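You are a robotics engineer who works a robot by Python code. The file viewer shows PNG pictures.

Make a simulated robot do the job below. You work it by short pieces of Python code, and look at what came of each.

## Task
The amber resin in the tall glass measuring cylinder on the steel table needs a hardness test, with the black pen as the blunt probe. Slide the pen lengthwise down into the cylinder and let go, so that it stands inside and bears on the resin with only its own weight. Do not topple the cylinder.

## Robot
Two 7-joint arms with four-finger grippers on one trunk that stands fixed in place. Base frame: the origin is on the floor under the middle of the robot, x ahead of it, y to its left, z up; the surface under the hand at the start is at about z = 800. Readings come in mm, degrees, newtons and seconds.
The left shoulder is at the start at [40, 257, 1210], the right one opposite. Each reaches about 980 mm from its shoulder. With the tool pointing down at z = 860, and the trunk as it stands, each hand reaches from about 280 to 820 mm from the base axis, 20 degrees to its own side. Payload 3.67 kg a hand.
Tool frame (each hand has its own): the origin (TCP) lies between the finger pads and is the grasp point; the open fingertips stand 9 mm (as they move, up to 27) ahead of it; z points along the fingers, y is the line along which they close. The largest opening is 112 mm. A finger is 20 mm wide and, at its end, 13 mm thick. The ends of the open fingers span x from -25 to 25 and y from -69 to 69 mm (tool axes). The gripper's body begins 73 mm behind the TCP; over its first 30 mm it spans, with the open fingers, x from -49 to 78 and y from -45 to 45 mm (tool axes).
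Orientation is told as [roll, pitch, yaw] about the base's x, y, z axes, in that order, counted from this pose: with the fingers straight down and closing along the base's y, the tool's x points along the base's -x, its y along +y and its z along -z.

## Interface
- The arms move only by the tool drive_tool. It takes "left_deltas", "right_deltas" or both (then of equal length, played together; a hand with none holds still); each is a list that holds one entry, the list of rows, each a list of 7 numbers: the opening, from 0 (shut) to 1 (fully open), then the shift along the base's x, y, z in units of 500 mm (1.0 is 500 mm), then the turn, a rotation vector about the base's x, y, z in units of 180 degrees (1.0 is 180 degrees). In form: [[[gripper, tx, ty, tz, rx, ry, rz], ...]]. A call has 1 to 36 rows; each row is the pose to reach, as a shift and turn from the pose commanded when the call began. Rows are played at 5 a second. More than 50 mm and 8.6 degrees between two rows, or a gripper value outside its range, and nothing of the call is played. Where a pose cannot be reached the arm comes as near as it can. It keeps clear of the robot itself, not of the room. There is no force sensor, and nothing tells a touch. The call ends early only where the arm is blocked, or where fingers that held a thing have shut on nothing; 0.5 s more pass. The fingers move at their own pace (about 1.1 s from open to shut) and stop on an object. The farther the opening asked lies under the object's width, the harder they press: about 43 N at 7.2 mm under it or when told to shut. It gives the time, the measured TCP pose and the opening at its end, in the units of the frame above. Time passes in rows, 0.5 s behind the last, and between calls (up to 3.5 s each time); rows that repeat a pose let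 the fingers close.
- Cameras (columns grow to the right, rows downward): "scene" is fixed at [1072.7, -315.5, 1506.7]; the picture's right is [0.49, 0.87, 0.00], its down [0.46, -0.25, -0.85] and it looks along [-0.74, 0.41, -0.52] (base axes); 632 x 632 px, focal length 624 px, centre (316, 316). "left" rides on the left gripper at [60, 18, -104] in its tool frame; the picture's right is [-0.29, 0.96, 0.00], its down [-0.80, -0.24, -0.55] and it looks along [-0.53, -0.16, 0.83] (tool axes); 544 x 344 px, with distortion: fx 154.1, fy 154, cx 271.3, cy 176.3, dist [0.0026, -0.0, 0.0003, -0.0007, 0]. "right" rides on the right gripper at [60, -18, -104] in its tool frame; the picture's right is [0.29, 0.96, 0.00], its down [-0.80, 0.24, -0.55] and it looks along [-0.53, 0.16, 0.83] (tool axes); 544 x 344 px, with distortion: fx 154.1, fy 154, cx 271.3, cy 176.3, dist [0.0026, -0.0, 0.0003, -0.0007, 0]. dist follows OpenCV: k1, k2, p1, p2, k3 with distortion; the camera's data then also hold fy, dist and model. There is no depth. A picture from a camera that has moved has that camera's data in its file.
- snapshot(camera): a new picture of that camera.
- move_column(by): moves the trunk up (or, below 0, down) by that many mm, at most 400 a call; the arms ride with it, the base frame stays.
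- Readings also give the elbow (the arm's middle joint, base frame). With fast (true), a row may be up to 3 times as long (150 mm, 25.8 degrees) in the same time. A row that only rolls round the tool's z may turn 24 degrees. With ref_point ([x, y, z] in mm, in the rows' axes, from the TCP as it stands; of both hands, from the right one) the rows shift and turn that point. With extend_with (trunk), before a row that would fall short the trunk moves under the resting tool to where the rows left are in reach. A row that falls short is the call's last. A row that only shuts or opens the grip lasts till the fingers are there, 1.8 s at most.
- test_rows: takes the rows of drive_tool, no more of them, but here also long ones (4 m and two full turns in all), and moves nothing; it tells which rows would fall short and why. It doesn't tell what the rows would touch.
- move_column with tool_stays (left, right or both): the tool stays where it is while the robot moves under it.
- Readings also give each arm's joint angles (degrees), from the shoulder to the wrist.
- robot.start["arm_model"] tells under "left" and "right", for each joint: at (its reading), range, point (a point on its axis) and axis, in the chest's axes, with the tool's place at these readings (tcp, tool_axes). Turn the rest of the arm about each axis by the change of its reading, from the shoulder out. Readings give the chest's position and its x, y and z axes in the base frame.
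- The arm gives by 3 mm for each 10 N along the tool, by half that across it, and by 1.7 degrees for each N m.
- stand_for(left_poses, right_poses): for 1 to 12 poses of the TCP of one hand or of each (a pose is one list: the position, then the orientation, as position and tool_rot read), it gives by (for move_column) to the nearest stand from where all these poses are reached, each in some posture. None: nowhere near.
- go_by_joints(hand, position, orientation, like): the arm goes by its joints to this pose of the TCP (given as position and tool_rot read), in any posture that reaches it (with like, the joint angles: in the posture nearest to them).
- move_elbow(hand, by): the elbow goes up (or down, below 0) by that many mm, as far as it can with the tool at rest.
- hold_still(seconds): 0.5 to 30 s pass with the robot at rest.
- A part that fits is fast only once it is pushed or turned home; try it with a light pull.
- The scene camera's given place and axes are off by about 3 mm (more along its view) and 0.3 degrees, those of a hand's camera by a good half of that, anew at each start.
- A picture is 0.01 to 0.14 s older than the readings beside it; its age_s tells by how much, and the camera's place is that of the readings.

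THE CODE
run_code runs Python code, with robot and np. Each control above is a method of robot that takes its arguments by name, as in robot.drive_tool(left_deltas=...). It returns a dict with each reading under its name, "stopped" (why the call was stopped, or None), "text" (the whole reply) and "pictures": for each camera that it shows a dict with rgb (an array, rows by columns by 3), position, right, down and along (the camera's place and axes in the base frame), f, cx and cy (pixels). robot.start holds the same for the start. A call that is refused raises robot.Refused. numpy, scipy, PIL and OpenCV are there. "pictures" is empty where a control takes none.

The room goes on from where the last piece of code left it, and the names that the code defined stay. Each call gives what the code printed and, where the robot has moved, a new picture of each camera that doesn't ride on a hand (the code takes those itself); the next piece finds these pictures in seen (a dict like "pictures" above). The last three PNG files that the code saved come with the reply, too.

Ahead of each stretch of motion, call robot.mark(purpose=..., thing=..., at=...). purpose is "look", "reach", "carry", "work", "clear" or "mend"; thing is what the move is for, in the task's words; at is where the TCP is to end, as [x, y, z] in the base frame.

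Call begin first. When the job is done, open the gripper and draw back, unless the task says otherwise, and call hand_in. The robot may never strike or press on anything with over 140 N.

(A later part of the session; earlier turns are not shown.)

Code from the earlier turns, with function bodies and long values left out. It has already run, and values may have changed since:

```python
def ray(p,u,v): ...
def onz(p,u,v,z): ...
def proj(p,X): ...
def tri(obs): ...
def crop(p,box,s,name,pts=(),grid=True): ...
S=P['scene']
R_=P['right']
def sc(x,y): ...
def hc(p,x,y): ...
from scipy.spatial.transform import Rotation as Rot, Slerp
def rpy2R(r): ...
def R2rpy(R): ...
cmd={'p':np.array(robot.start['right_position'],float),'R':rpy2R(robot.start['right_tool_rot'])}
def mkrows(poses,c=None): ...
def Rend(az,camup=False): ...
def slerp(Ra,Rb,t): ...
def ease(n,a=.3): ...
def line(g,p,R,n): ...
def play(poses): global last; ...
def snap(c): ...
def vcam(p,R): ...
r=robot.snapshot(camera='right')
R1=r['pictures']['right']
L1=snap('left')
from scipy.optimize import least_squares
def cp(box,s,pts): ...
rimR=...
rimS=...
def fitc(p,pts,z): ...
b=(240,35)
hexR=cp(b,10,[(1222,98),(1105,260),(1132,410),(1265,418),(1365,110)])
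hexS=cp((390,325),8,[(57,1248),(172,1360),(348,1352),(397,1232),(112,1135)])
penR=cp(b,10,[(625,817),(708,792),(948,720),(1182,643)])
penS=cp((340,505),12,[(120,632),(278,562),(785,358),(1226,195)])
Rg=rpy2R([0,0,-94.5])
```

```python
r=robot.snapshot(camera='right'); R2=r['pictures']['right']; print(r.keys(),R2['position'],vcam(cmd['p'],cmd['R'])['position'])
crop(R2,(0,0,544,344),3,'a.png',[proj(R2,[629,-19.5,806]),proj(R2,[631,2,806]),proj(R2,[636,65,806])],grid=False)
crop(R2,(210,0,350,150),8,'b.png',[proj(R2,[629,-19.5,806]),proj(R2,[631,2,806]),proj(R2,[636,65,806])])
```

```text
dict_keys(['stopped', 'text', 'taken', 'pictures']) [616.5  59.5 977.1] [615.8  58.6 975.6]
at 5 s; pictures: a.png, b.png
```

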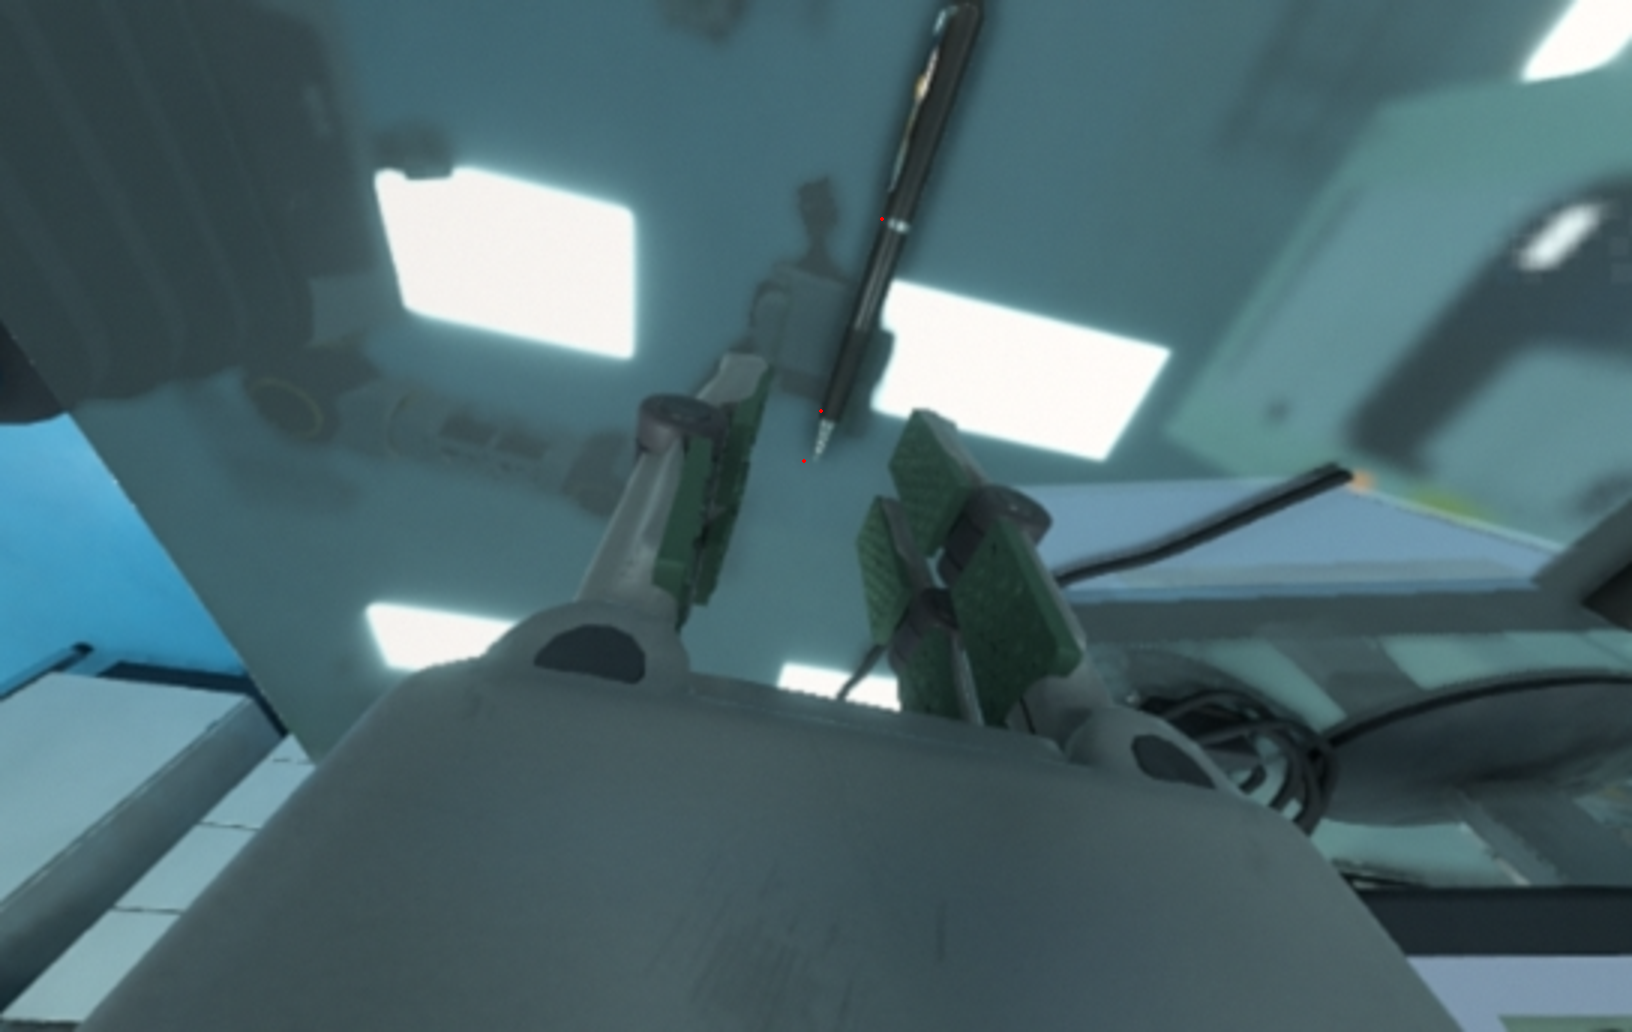

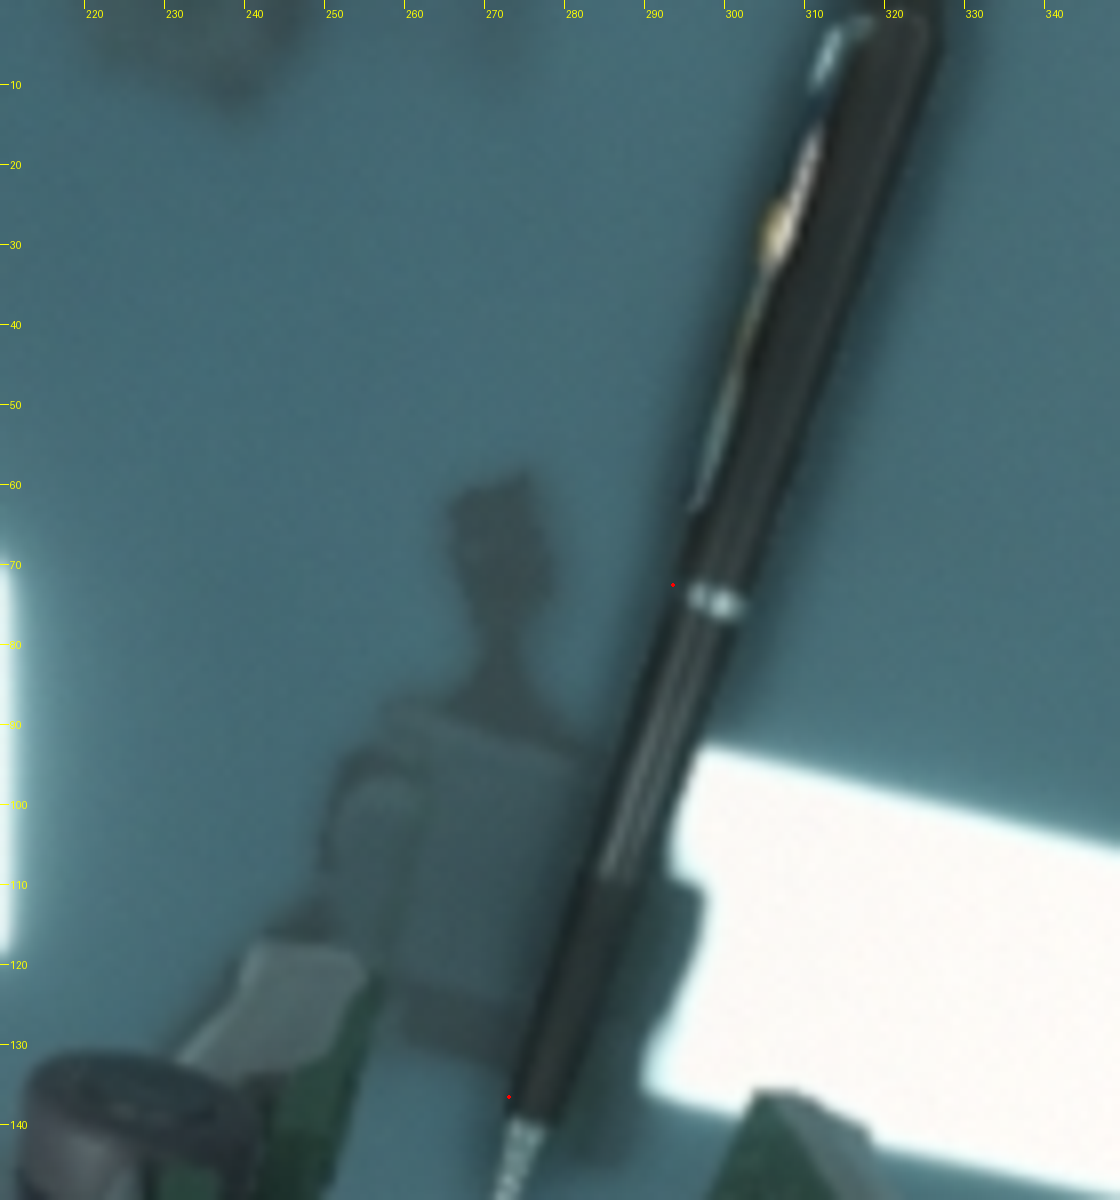

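```python
S2=snap('scene')
crop(R2,(230,105,330,225),10,'a.png')
crop(S2,(315,470,415,570),10,'b.png')
penR2=[(271.0,153.8),(275.7,139.6),(298.5,74.7)]
for a,c,d in zip(penR,penS,penR2): print(tri([(R1,*a),(R2,*d)]),tri([(S,*c),(R2,*d)]),onz(R2,*d,805.5))
for p in [R_,R1,R2]: print('nadir',proj(p,p['position']-[0,0,500]))
print(r['taken'])
```

```text
(array([632. , -20.4, 802.4]), [1.7, 1.7]) (array([631.7, -18.4, 810.7]), [1.5, 1.5]) [633.3 -19.7 805.5]
(array([632.4,   1.2, 809.4]), [2.1, 2.1]) (array([633.2,   0.7, 812.6]), [1.2, 1.2]) [634.7  -1.  805.5]
(array([639.5,  65.6, 802.5]), [2.1, 2.1]) (array([639.2,  63.7, 815.6]), [0.6, 0.6]) [641.   64.4 805.5]
nadir [271.3  73.9]
nadir [271.9  74.1]
nadir [271.6  74.1]
at 5 s; pictures: a.png, b.png
```

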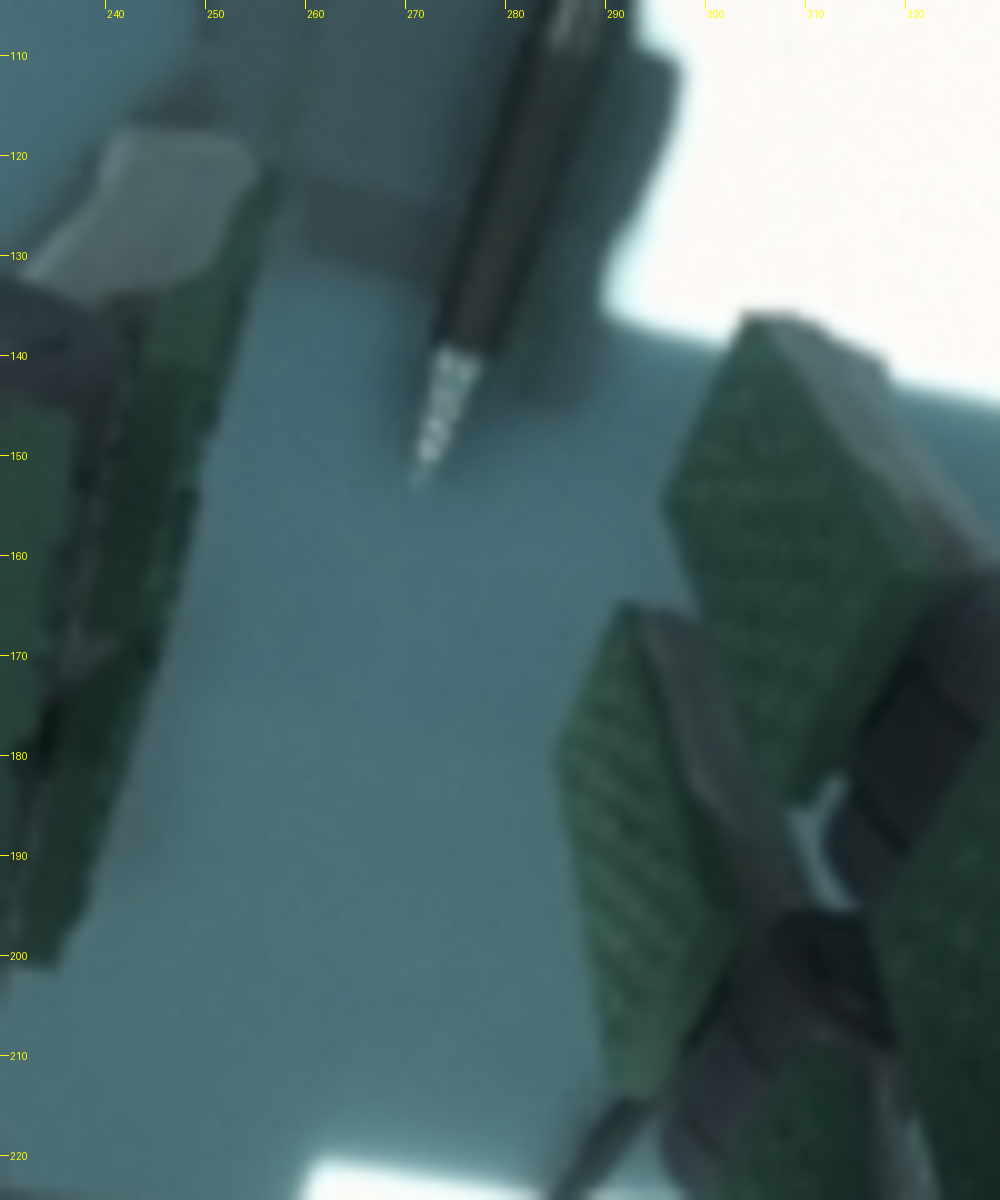

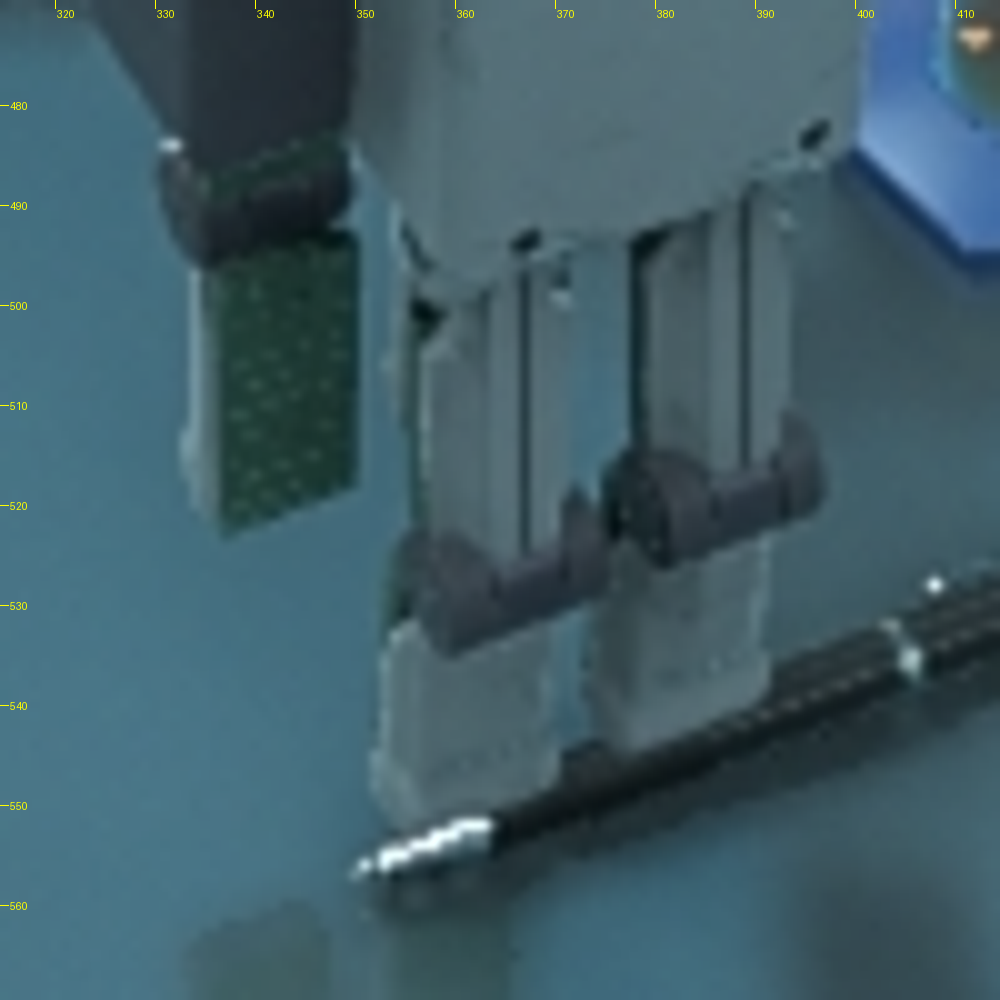

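```python
def avg(c,n=6):
    ps=[snap(c) for _ in range(n)]; q=dict(ps[-1]); q['rgb']=np.mean([p['rgb'] for p in ps],0).round().astype(np.uint8); return q
S2=avg('scene')
def toolpose(p):
    # tool pose from the right camera's data
    Ct=np.c_[[0.2878,0.9577,0],[-0.7975,0.2397,-0.5536],[-0.5301,0.1593,0.8328]]
    C=np.c_[p['right'],p['down'],p['along']]; R=Rot.from_matrix(C@np.linalg.inv(Ct)).as_matrix()
    return p['position']-R@np.array([60,-18,-104.]),R
tp,tR=toolpose(R2); print(tp,R2rpy(tR), toolpose(R1)[0],toolpose(R_)[0])
pts=[]
for x in [-25,-5,5,25]:
  for y in [-20,20]:
    X=tp+tR@[x,y,26.5]; M=X.copy(); M[2]=1600-X[2]
    print(x,y,X,proj(S2,X),proj(S2,M),proj(R2,X)); pts+=[proj(S2,X),proj(S2,M)]
q=dict(S2); a=S2['rgb'].astype(float); m=a[555:600,325:390].mean((0,1)); q['rgb']=np.clip((a-m)*5+128,0,255).astype(np.uint8)
crop(q,(315,505,415,605),10,'b.png',pts)
```

```text
[629.8  -1.6 873. ] [ -0.1   0.  -94.3] [ 568.4  -85.3 1143.3] [ 509.7 -174.1 1294.5]
-25 -20 [607.9 -25.1 846.6] [337.4 528.3] [336.2 573.9] [244.8 171.3]
-25 20 [647.8 -28.  846.5] [351.7 552. ] [349.6 597.7] [282.8 180.8]
-5 -20 [609.4  -5.1 846.6] [351.1 523.1] [349.1 568.6] [249.  153.8]
-5 20 [649.3  -8.1 846.5] [365.7 546.3] [362.8 592. ] [289.6 164.6]
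5 -20 [610.2   4.9 846.6] [357.8 520.6] [355.5 566. ] [251.4 144. ]
5 20 [650.    1.9 846.5] [372.7 543.6] [369.4 589.2] [293.3 155.7]
25 -20 [611.6  24.8 846.6] [371.1 515.5] [368.  560.8] [256.7 121.9]
25 20 [651.5  21.8 846.5] [386.3 538.1] [382.3 583.7] [301.7 135.6]
at 5 s; pictures: b.png
```

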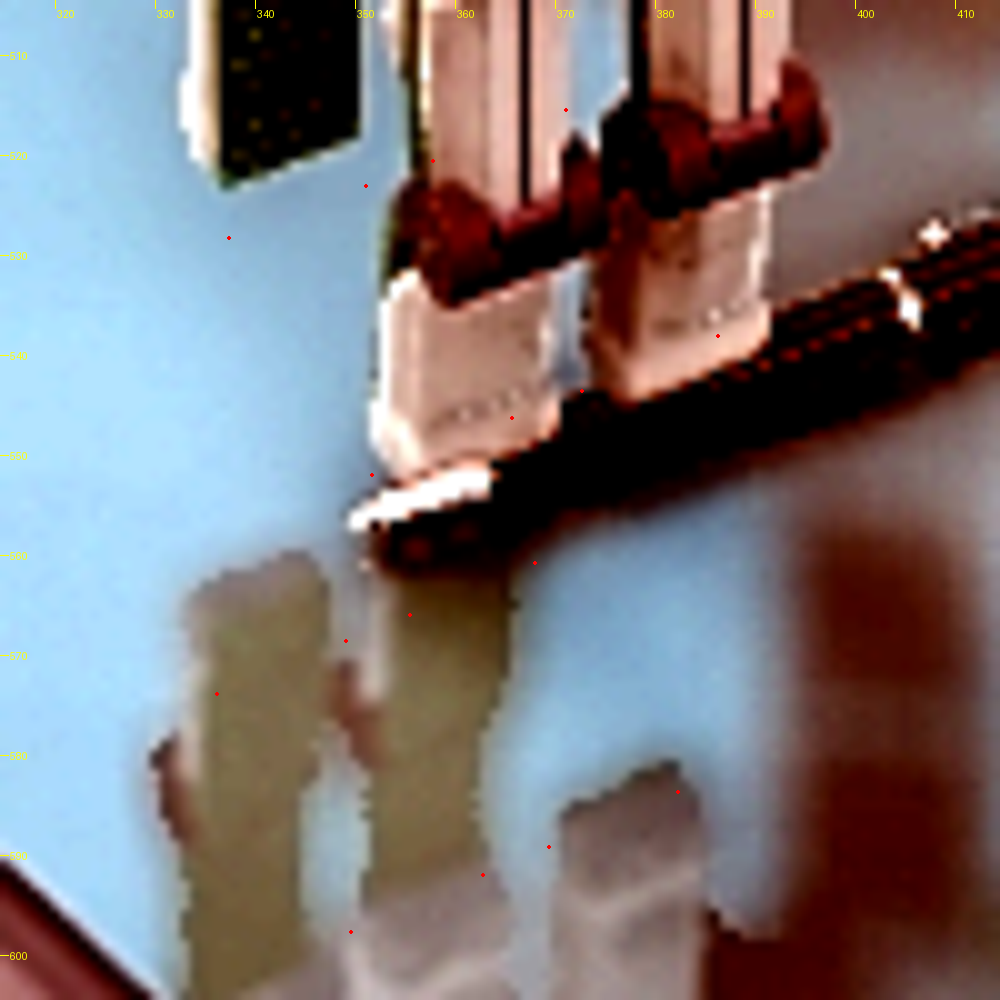

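```python
Rg=rpy2R([0,0,-95.1]); gp=np.array([634.6,-2.5,827.0])
robot.mark(purpose='reach',thing='black pen',at=list(map(float,gp)))
play(line(.3,gp,Rg,5)+[(0,gp,Rg)])
R3=snap('right');S3=snap('scene')
crop(R3,(200,0,380,230),5,'a.png'); crop(S3,(330,480,460,590),9,'b.png')
```

```text
t: 7.4
left_position: [423.2, 282.4, 1362.6]
left_tool_rot: [-0.1, 0.0, 0.1]
left_grip_width: 112.1
left_joint angles: [-6.6, 135.2, 40.1, 99.9, 141.0, -103.5, 36.0]
left_elbow: [96.1, 491.3, 1468.1]
right_position: [633.2, -3.6, 827.9]
right_tool_rot: [-0.1, -0.1, -95.2]
right_grip_width: 9.6
right_joint angles: [89.8, 11.0, -113.2, 68.2, -81.3, 68.3, -29.3]
right_elbow: [391.7, -295.4, 1195.1]
right joints allow a turn about the tool's z of: [210.0, -140.0]
trunk travel left (down, up): [-331.0, 183.0]
chest position: [4.3, 0.5, 1208.8]
chest axes: [[1.0, 0.0, -0.0045], [0.0, 1.0, -0.0012], [0.0045, 0.0012, 1.0]] 
stopped: None
at 7 s; pictures: scene, a.png, b.png
```

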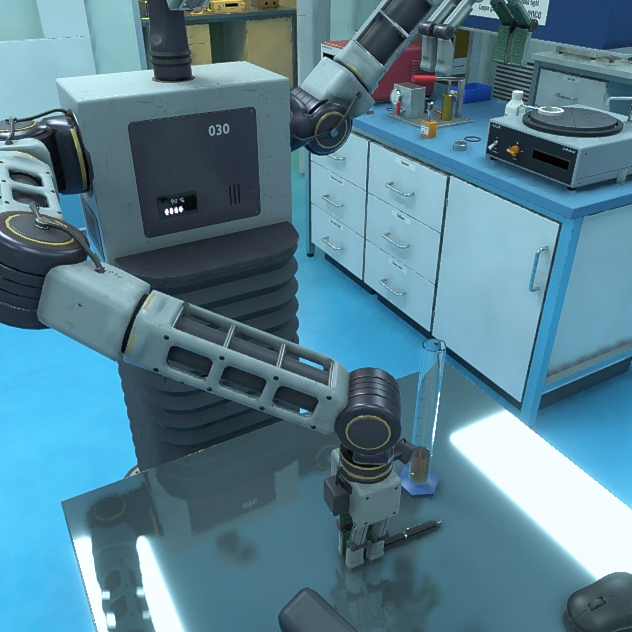

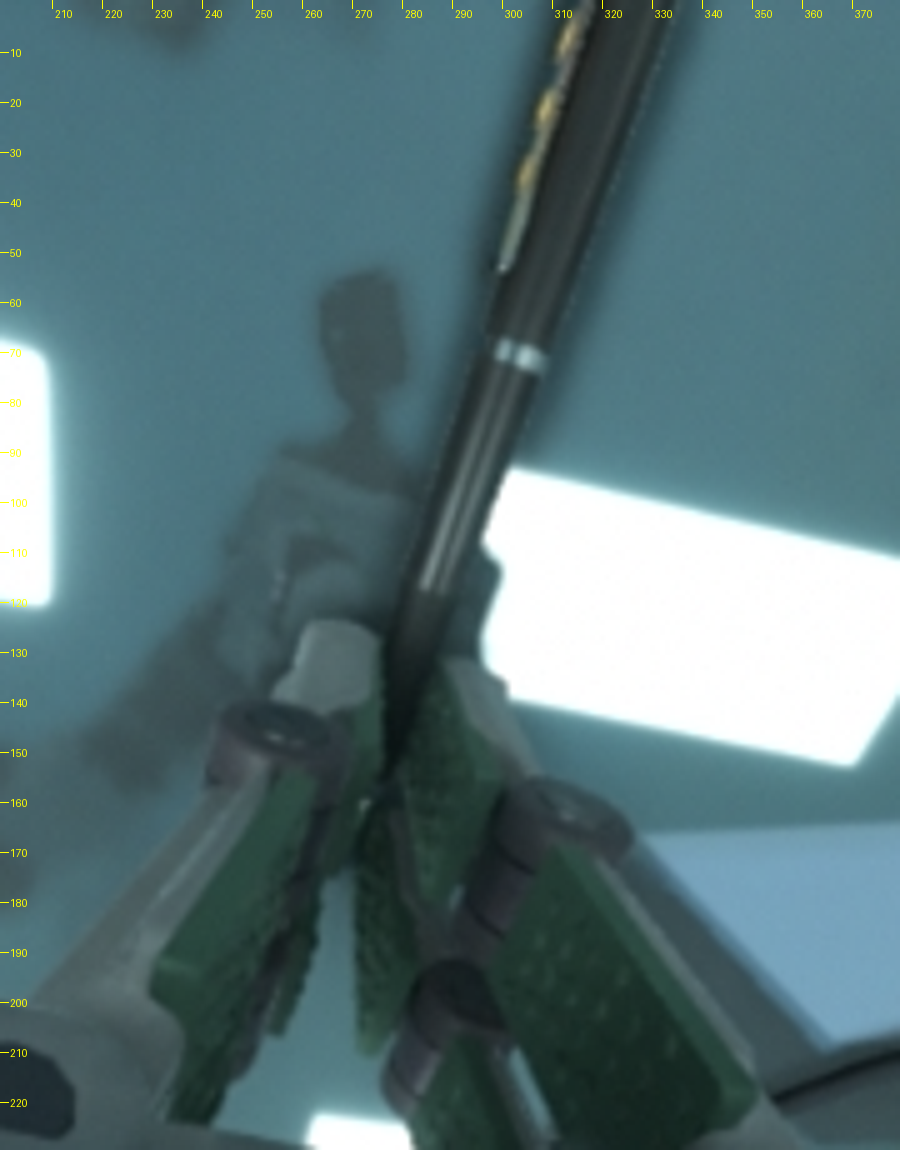

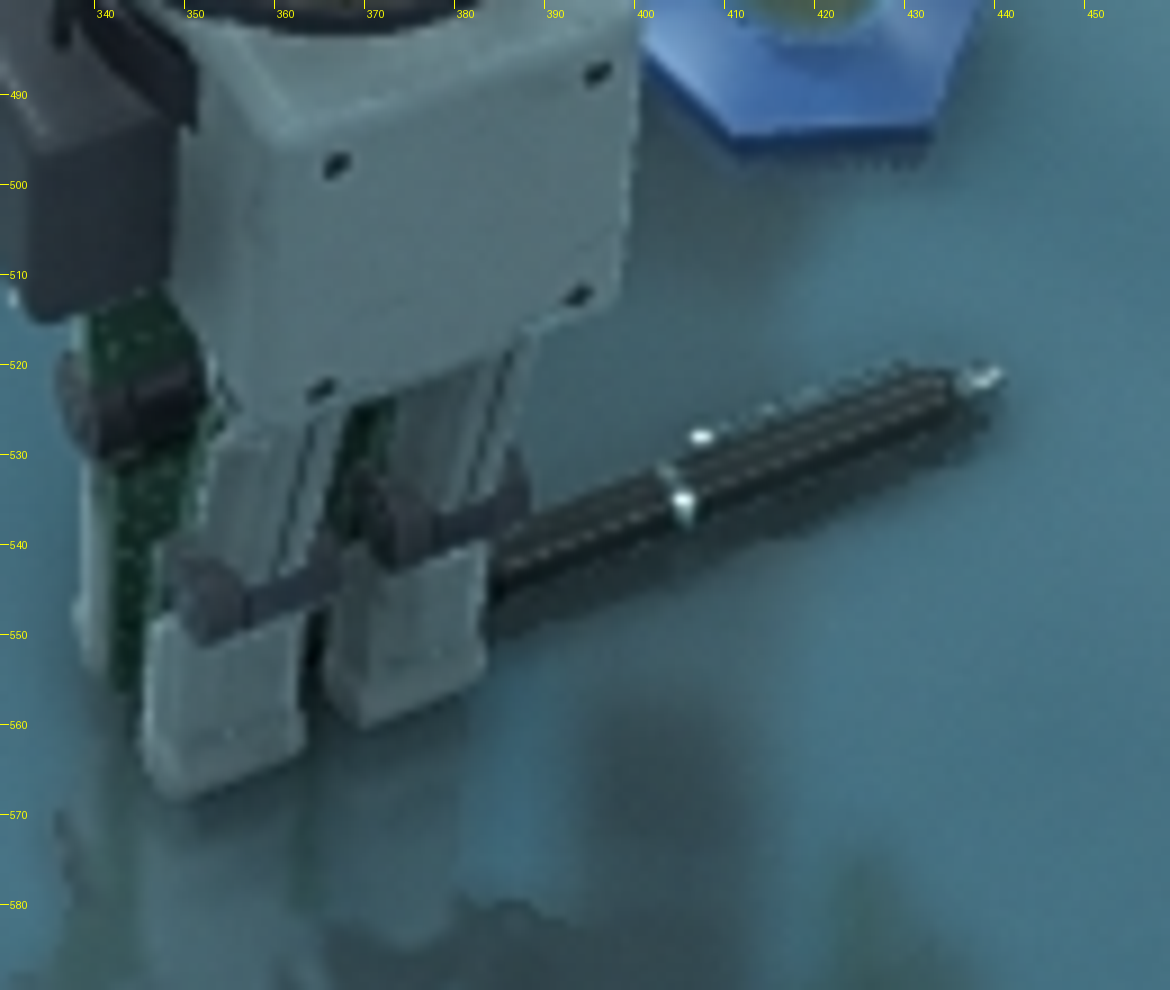

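```python
rim=np.array([566.5,140.5,1050.]); Re=Rend(10); pen_t=np.array([128,0,22.5])
above=rim+[0,0,22]-Re@pen_t; print(above)
robot.mark(purpose='carry',thing='black pen',at=list(map(float,above-[0,0,118])))
play(line(0,gp+[0,-3,75],Rg,4))
R4=snap('right'); crop(R4,(200,0,380,230),5,'a.png')
def carry(n=18):
    a=cmd['p'];d=above; b=a+[0,-10,220]; c=d+[25,-130,25]; out=[]
    for s in ease(n,.18):
        p=(1-s)**3*a+3*s*(1-s)**2*b+3*s*s*(1-s)*c+s**3*d
        out.append((0,p,slerp(cmd['R'],Re,s)))
    return out
path=carry(19)
def dcyl(X):
    r=max(0,np.linalg.norm(X[:2]-rim[:2])-16); return np.hypot(r,max(0,X[2]-1053))
pp,pR=cmd['p'],cmd['R']
for g,p,R in path:
    pen=min(dcyl(p+R@[x,0,22.5]) for x in range(0,129,8))
    hand=min(dcyl(p+R@[x,y,z]) for x in (-49,0,80) for y in (-45,0,45) for z in (-73,-130,-220,-270))
    print(p,round(pen),round(hand),round(np.linalg.norm(p-pp)),np.degrees(Rot.from_matrix(R@pR.T).magnitude()).round(1));pp,pR=p,R
print(robot.test_rows(right_deltas=mkrows(path+[(0,above-[0,0,120],Re),(.5,above-[0,0,90]-70*Re[:,2],Re)]))['text'])
```

```text
[ 544.3  136.6 1200. ]
t: 8.6
left_position: [423.4, 282.6, 1362.5]
left_tool_rot: [-0.1, 0.0, 0.1]
left_grip_width: 112.1
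left_joint angles: [-6.6, 135.2, 40.1, 99.9, 141.0, -103.5, 36.0]
left_elbow: [96.1, 491.3, 1468.1]
right_position: [632.9, -6.2, 903.7]
right_tool_rot: [-0.1, -0.1, -95.2]
right_grip_width: 9.6
right_joint angles: [96.6, 13.5, -111.4, 72.6, -77.6, 73.1, -28.8]
right_elbow: [389.1, -309.7, 1234.2]
right joints allow a turn about the tool's z of: [210.0, -140.0]
trunk travel left (down, up): [-331.0, 183.0]
chest position: [4.3, 0.5, 1208.7]
chest axes: [[1.0, 0.0, -0.0045], [0.0, 1.0, -0.0012], [0.0045, 0.0012, 1.0]] 
stopped: None
[634.6  -5.8 908.1] 64 52 6 1.2
[634.3  -6.5 926.2] 60 47 18 3.6
[633.3  -7.3 955.1] 54 45 29 6.0
[630.6  -7.6 992. ] 46 49 37 8.3
[ 626.8   -6.8 1026.1] 39 50 34 8.3
[ 621.9   -4.8 1057.2] 33 57 32 8.3
[ 616.1   -1.6 1085.4] 30 70 29 8.3
[ 609.6    3.1 1110.6] 29 83 26 8.3
[ 602.5    9.3 1132.9] 30 95 24 8.3
[ 595.1   17.2 1152.1] 31 106 22 8.3
[ 587.4   26.9 1168.3] 32 114 20 8.3
[ 579.7   38.4 1181.5] 34 118 19 8.3
[ 572.    52.  1191.7] 34 121 19 8.3
[ 564.7   67.7 1198.7] 31 122 19 8.3
[ 557.8   85.7 1202.7] 27 121 20 8.3
[ 551.4  106.  1203.6] 22 115 21 8.3
[ 547.3  122.5 1202.3] 21 110 17 6.0
[ 545.1  133.  1200.7] 19 105 11 3.6
[ 544.3  136.6 1200. ] 19 104 4 1.2
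every row is in reach
at 9 s; pictures: scene, a.png
```

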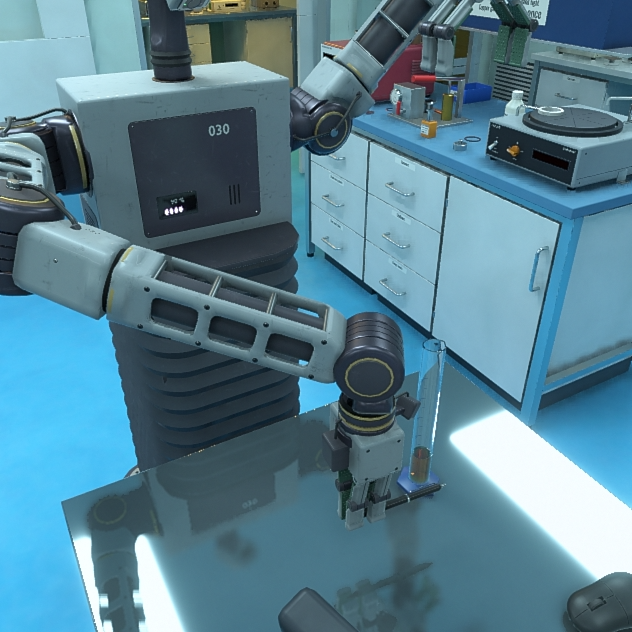

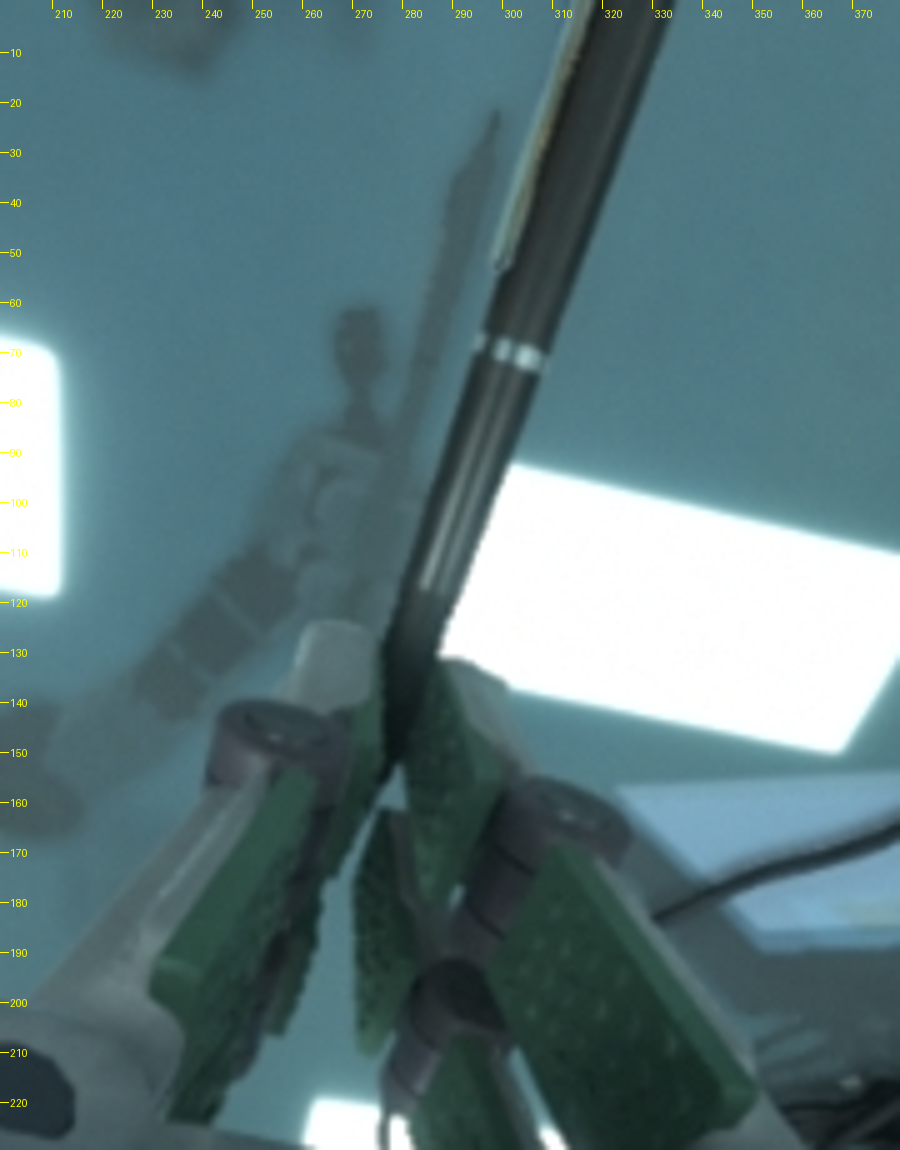

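```python
def carry(n=19):
    a=cmd['p'];d=above; b=a+[15,-25,225]; c=d+[35,-130,40]; out=[]
    for s in ease(n,.18):
        p=(1-s)**3*a+3*s*(1-s)**2*b+3*s*s*(1-s)*c+s**3*d
        out.append((0,p,slerp(cmd['R'],Re,s)))
    return out
path=carry(20)
print([round(min(dcyl(p+R@[x,0,22.5]) for x in range(0,129,8))) for g,p,R in path])
t=robot.test_rows(right_deltas=mkrows(path))['text'];print(t)
if 'every row is in reach' in t: play(path)
```

```text
[65, 63, 59, 54, 49, 45, 42, 40, 39, 38, 38, 39, 40, 39, 35, 30, 25, 22, 20, 19]
every row is in reach
t: 13.0
left_position: [423.2, 282.5, 1362.5]
left_tool_rot: [-0.1, 0.0, 0.1]
left_grip_width: 112.1
left_joint angles: [-6.8, 135.4, 40.1, 99.7, 141.1, -103.4, 36.0]
left_elbow: [95.5, 489.1, 1473.2]
right_position: [543.1, 136.3, 1200.4]
right_tool_rot: [-102.9, -89.7, 113.0]
right_grip_width: 9.6
right_joint angles: [141.4, -4.9, -123.7, 116.8, -144.5, 79.4, -43.9]
right_elbow: [274.1, -197.9, 1467.7]
right joints allow a turn about the tool's z of: [240.0, -50.0]
trunk travel left (down, up): [-331.0, 183.0]
chest position: [4.1, 3.0, 1207.8]
chest axes: [[1.0, 0.0, -0.0035], [0.0, 1.0, -0.0019], [0.0035, 0.0019, 1.0]] 
stopped: None
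at 13 s; pictures: scene
```

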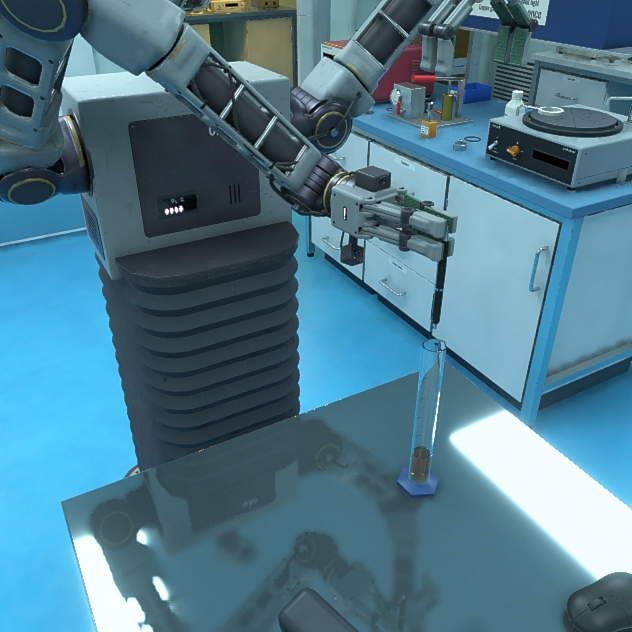

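```python
R5=avg('right',3);S5=avg('scene');L5=avg('left',8)
tp5,tR5=toolpose(R5); print(tp5,np.round(tR5*1000)); e=tp5+tR5@pen_t; print(e,proj(S5,e),proj(L5,e))
crop(S5,(395,235,485,375),9,'a.png',[proj(S5,e)])
crop(L5,(205,130,285,220),12,'b.png',[proj(L5,e),proj(L5,rim)])
crop(R5,(0,0,544,344),3,'c.png',grid=False)
```

```text
[ 543.3  136.  1201.7] [[    2.  -175.   985.]
 [   -5.   985.   175.]
 [-1000.    -6.     1.]]
[ 565.7  139.2 1073.8] [434.8 333.1] [239.3 170.8]
at 13 s; pictures: a.png, b.png, c.png
```

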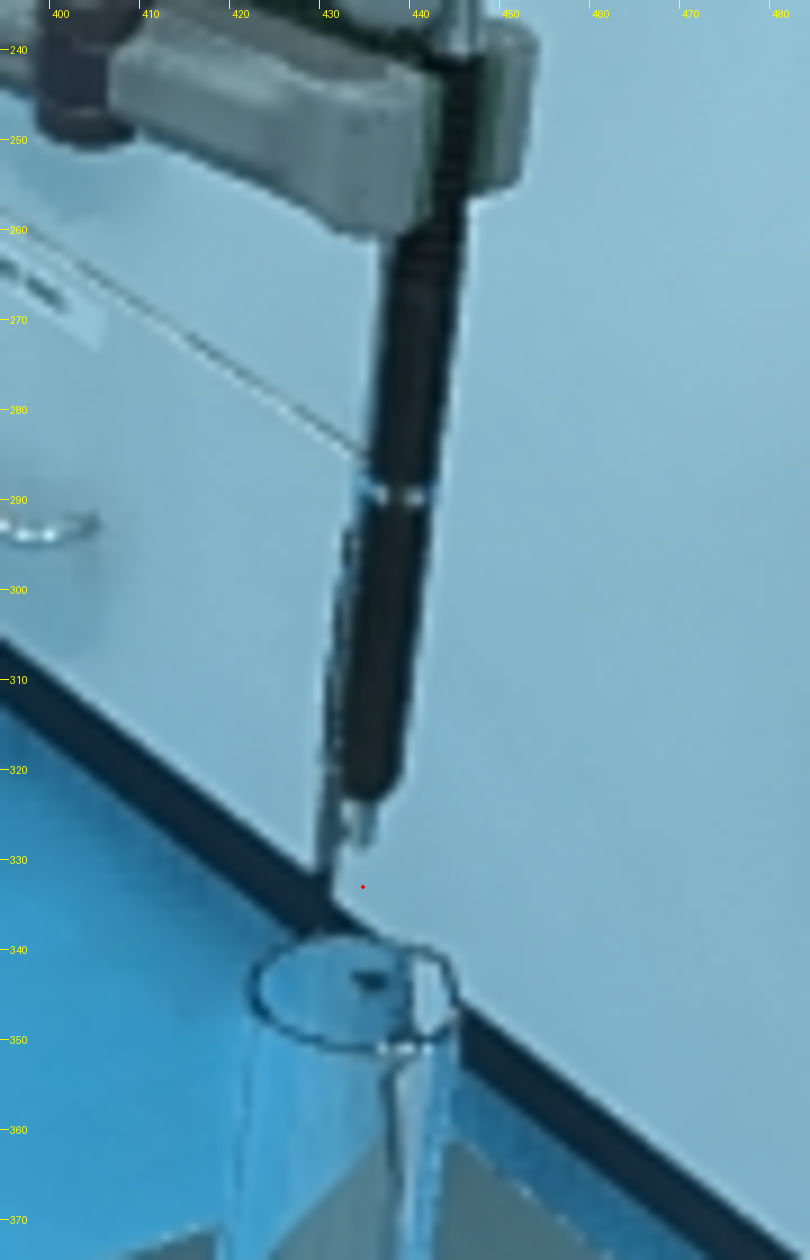

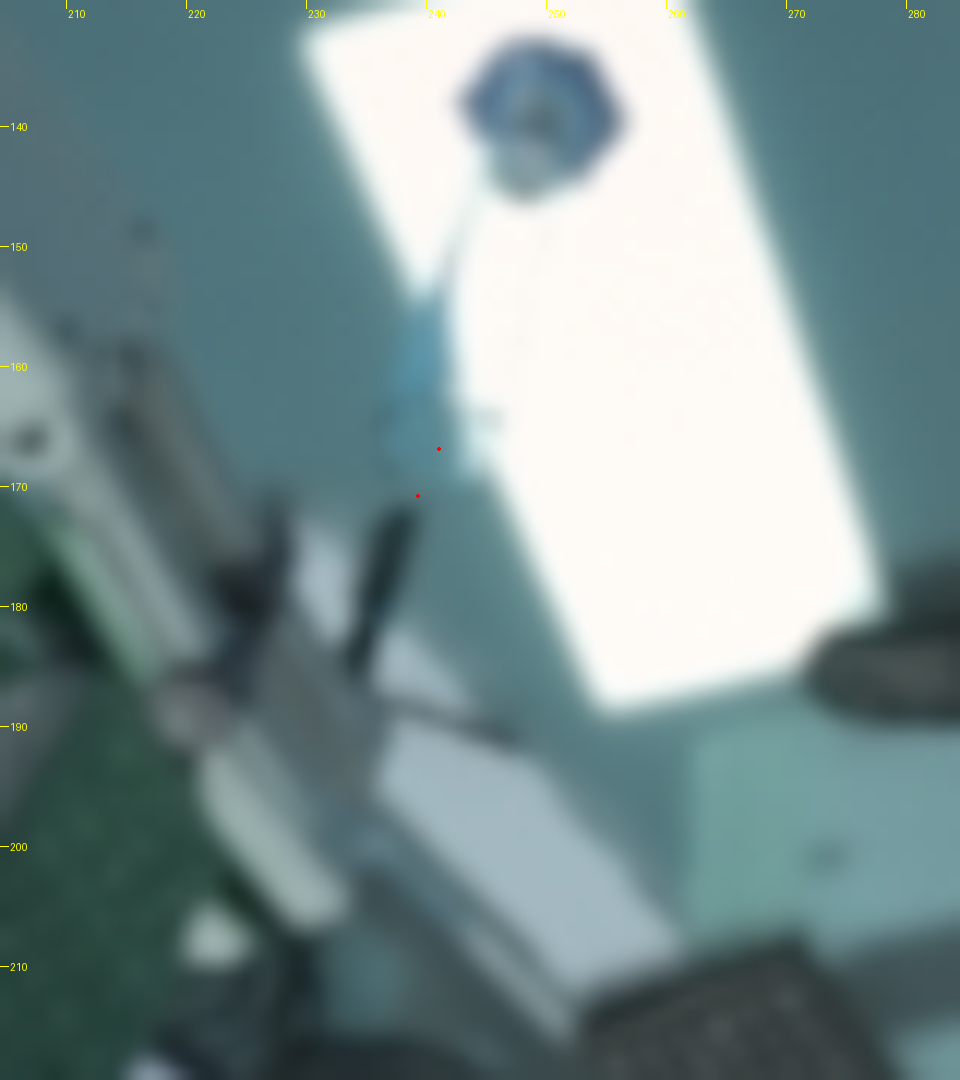

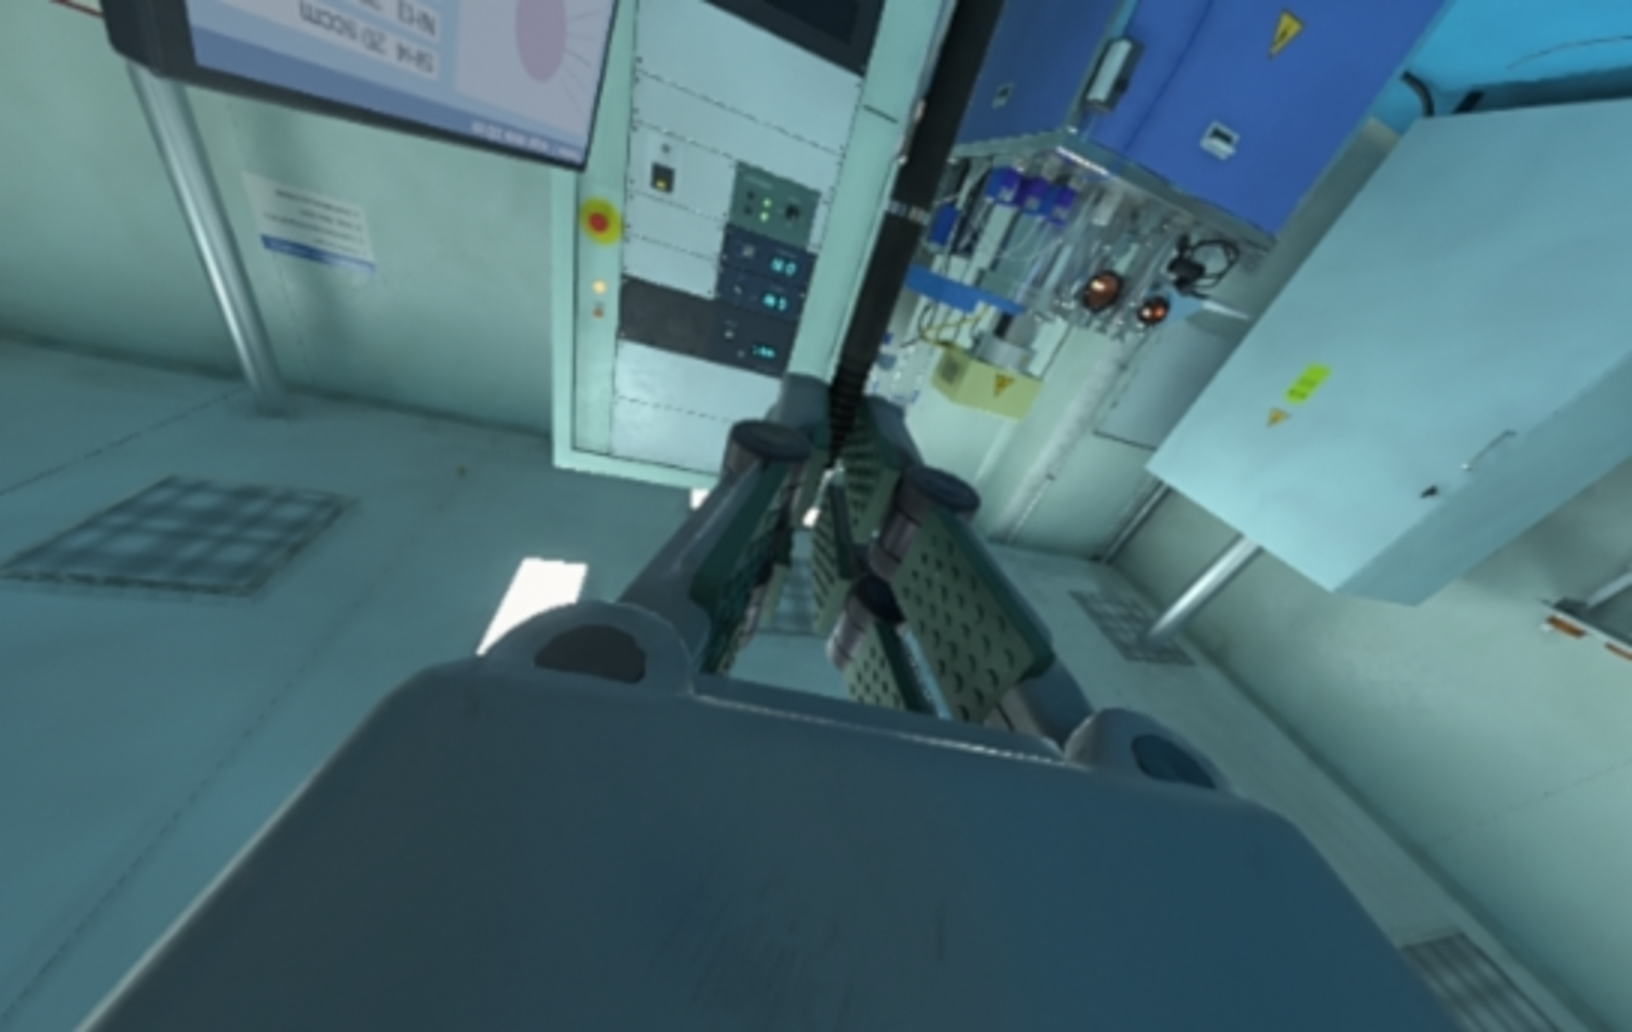

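```python
Sc=dict(S); Sc['cx']-=.6; Sc['cy']-=4.5
for z in [803,804,805]:
    H=np.array([onz(Sc,u,v,z) for u,v in hexS]); print(z,(H[0]+H[3])/2,(H[2]+H[4])/2)
for z in [1044,1046,1048,1050,1052]: print(z,fitc(Sc,rimS,z),fitc(R1,rimR,z),onz(L5,241.2,166,z))
print('pen end',onz(Sc,434.3,328.3,1073.8),'barrel end',onz(L5,238.0,172.7,1084))
print('rel',tri([(Sc,434.8,321.8),(L5,238.0,172.7)]),tri([(Sc,433.7,344.7),(L5,241.2,166)]))
q=dict(L5); a=L5['rgb'].astype(float); m=a[160:172,232:240].mean((0,1)); q['rgb']=np.clip((a-m)*5+128,0,255).astype(np.uint8)
cir=lambda c,r=14.5:[c+[r*np.cos(t),r*np.sin(t),0] for t in np.linspace(0,6.28,24)]
crop(q,(225,150,260,190),24,'b.png',[proj(L5,X) for X in cir(rim)])
crop(S5,(415,325,455,360),24,'a.png',[proj(Sc,X) for X in cir(rim)])
```

```text
803 [566.1 142.2 803. ] [566.2 142.1 803. ]
804 [566.8 141.6 804. ] [566.9 141.4 804. ]
805 [567.5 140.9 805. ] [567.7 140.8 805. ]
1044 (array([561.5, 146.3,  14.8]), np.float64(1.1)) (array([567.8, 150.3,  14.9]), np.float64(0.5)) [ 566.4  139.9 1044. ]
1046 (array([563.7, 144.3,  14.7]), np.float64(1.1)) (array([567.2, 148.2,  14.8]), np.float64(0.5)) [ 565.4  140.6 1046. ]
1048 (array([565.9, 142.3,  14.7]), np.float64(1.1)) (array([566.6, 146.1,  14.6]), np.float64(0.5)) [ 564.5  141.4 1048. ]
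1050 (array([568.1, 140.3,  14.6]), np.float64(1.1)) (array([566.1, 144.1,  14.5]), np.float64(0.5)) [ 563.5  142.2 1050. ]
1052 (array([570.3, 138.3,  14.5]), np.float64(1.1)) (array([565.5, 142. ,  14.3]), np.float64(0.5)) [ 562.5  142.9 1052. ]
pen end [ 565.4  139.8 1073.8] barrel end [ 565.3  137.2 1084. ]
rel (array([ 565.6,  138. , 1084.4]), [0.8, 0.8]) (array([ 565. ,  141.7, 1047.7]), [0.5, 0.5])
at 13 s; pictures: b.png, a.png
```

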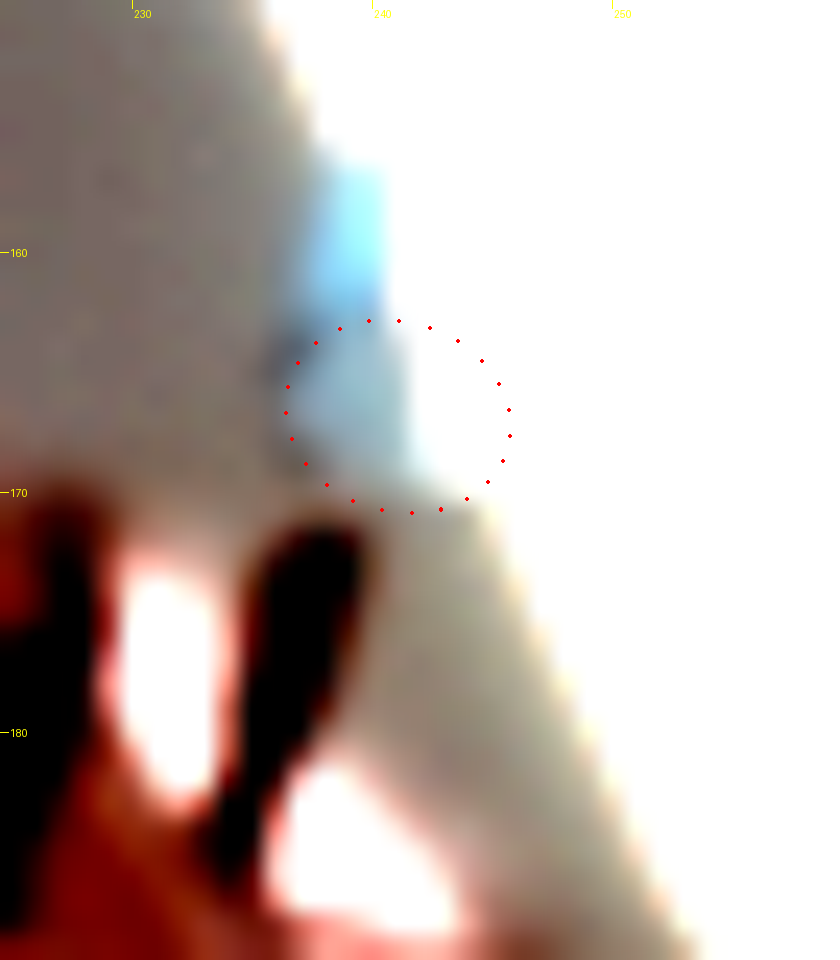

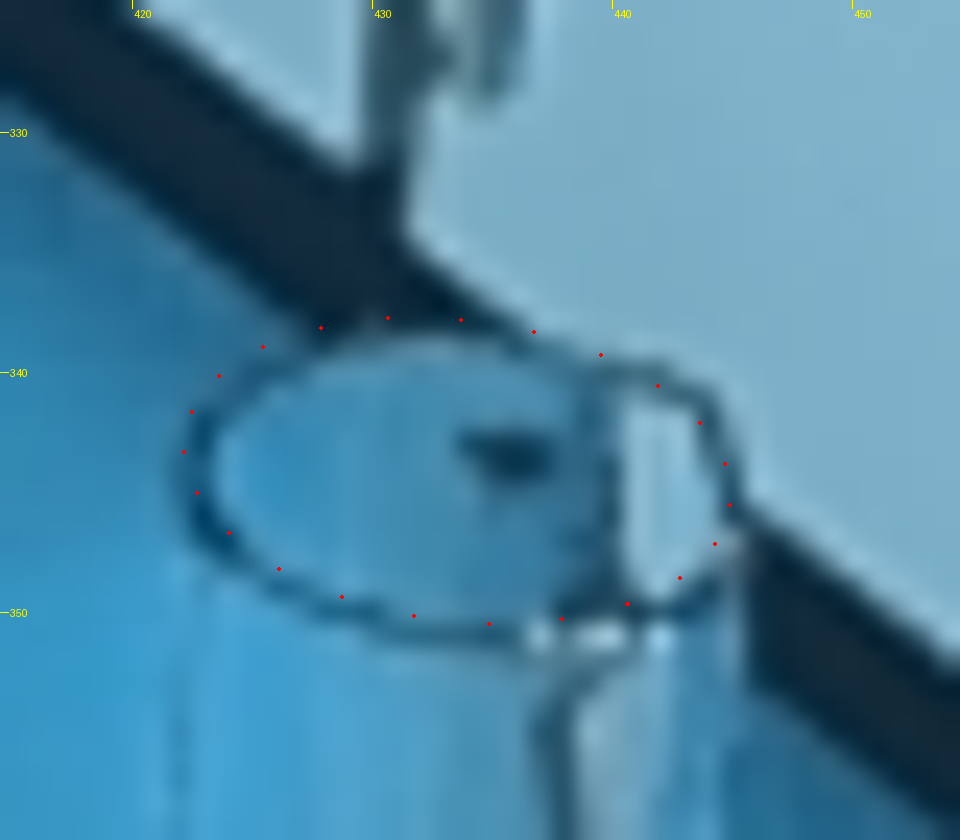

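```python
rim=np.array([566.2,142,1048.5]); a0=cmd['p'].copy(); sh=np.array([.7,3.,0])
final=a0+sh-[0,0,122]
robot.mark(purpose='carry',thing='black pen',at=list(map(float,final)))
play([(0,a0+sh*min(1,s*3.5)-[0,0,60*s],Re) for s in ease(7)])
S6=avg('scene',3);L6=avg('left',6);R6=snap('right')
tp6,tR6=toolpose(R6); print(tp6,tp6+tR6@pen_t)
crop(S6,(395,270,485,410),9,'a.png')
crop(L6,(205,125,285,205),12,'b.png',[proj(L6,rim)])
```

```text
t: 14.6
left_position: [423.3, 282.5, 1362.5]
left_tool_rot: [-0.1, 0.0, 0.1]
left_grip_width: 112.1
left_joint angles: [-6.8, 135.4, 40.1, 99.8, 141.1, -103.4, 36.0]
left_elbow: [95.5, 489.1, 1473.2]
right_position: [542.5, 138.0, 1140.5]
right_tool_rot: [-106.3, -89.7, 116.4]
right_grip_width: 9.6
right_joint angles: [135.7, -10.0, -127.5, 115.6, -148.1, 83.4, -38.7]
right_elbow: [291.5, -171.6, 1442.6]
right joints allow a turn about the tool's z of: [230.0, -10.0]
trunk travel left (down, up): [-331.0, 183.0]
chest position: [4.3, 3.1, 1207.8]
chest axes: [[1.0, 0.0, -0.0037], [0.0, 1.0, -0.002], [0.0037, 0.002, 1.0]] 
stopped: None
[ 543.3  138.4 1140.7] [ 565.9  141.8 1012.7]
at 15 s; pictures: scene, a.png, b.png
```

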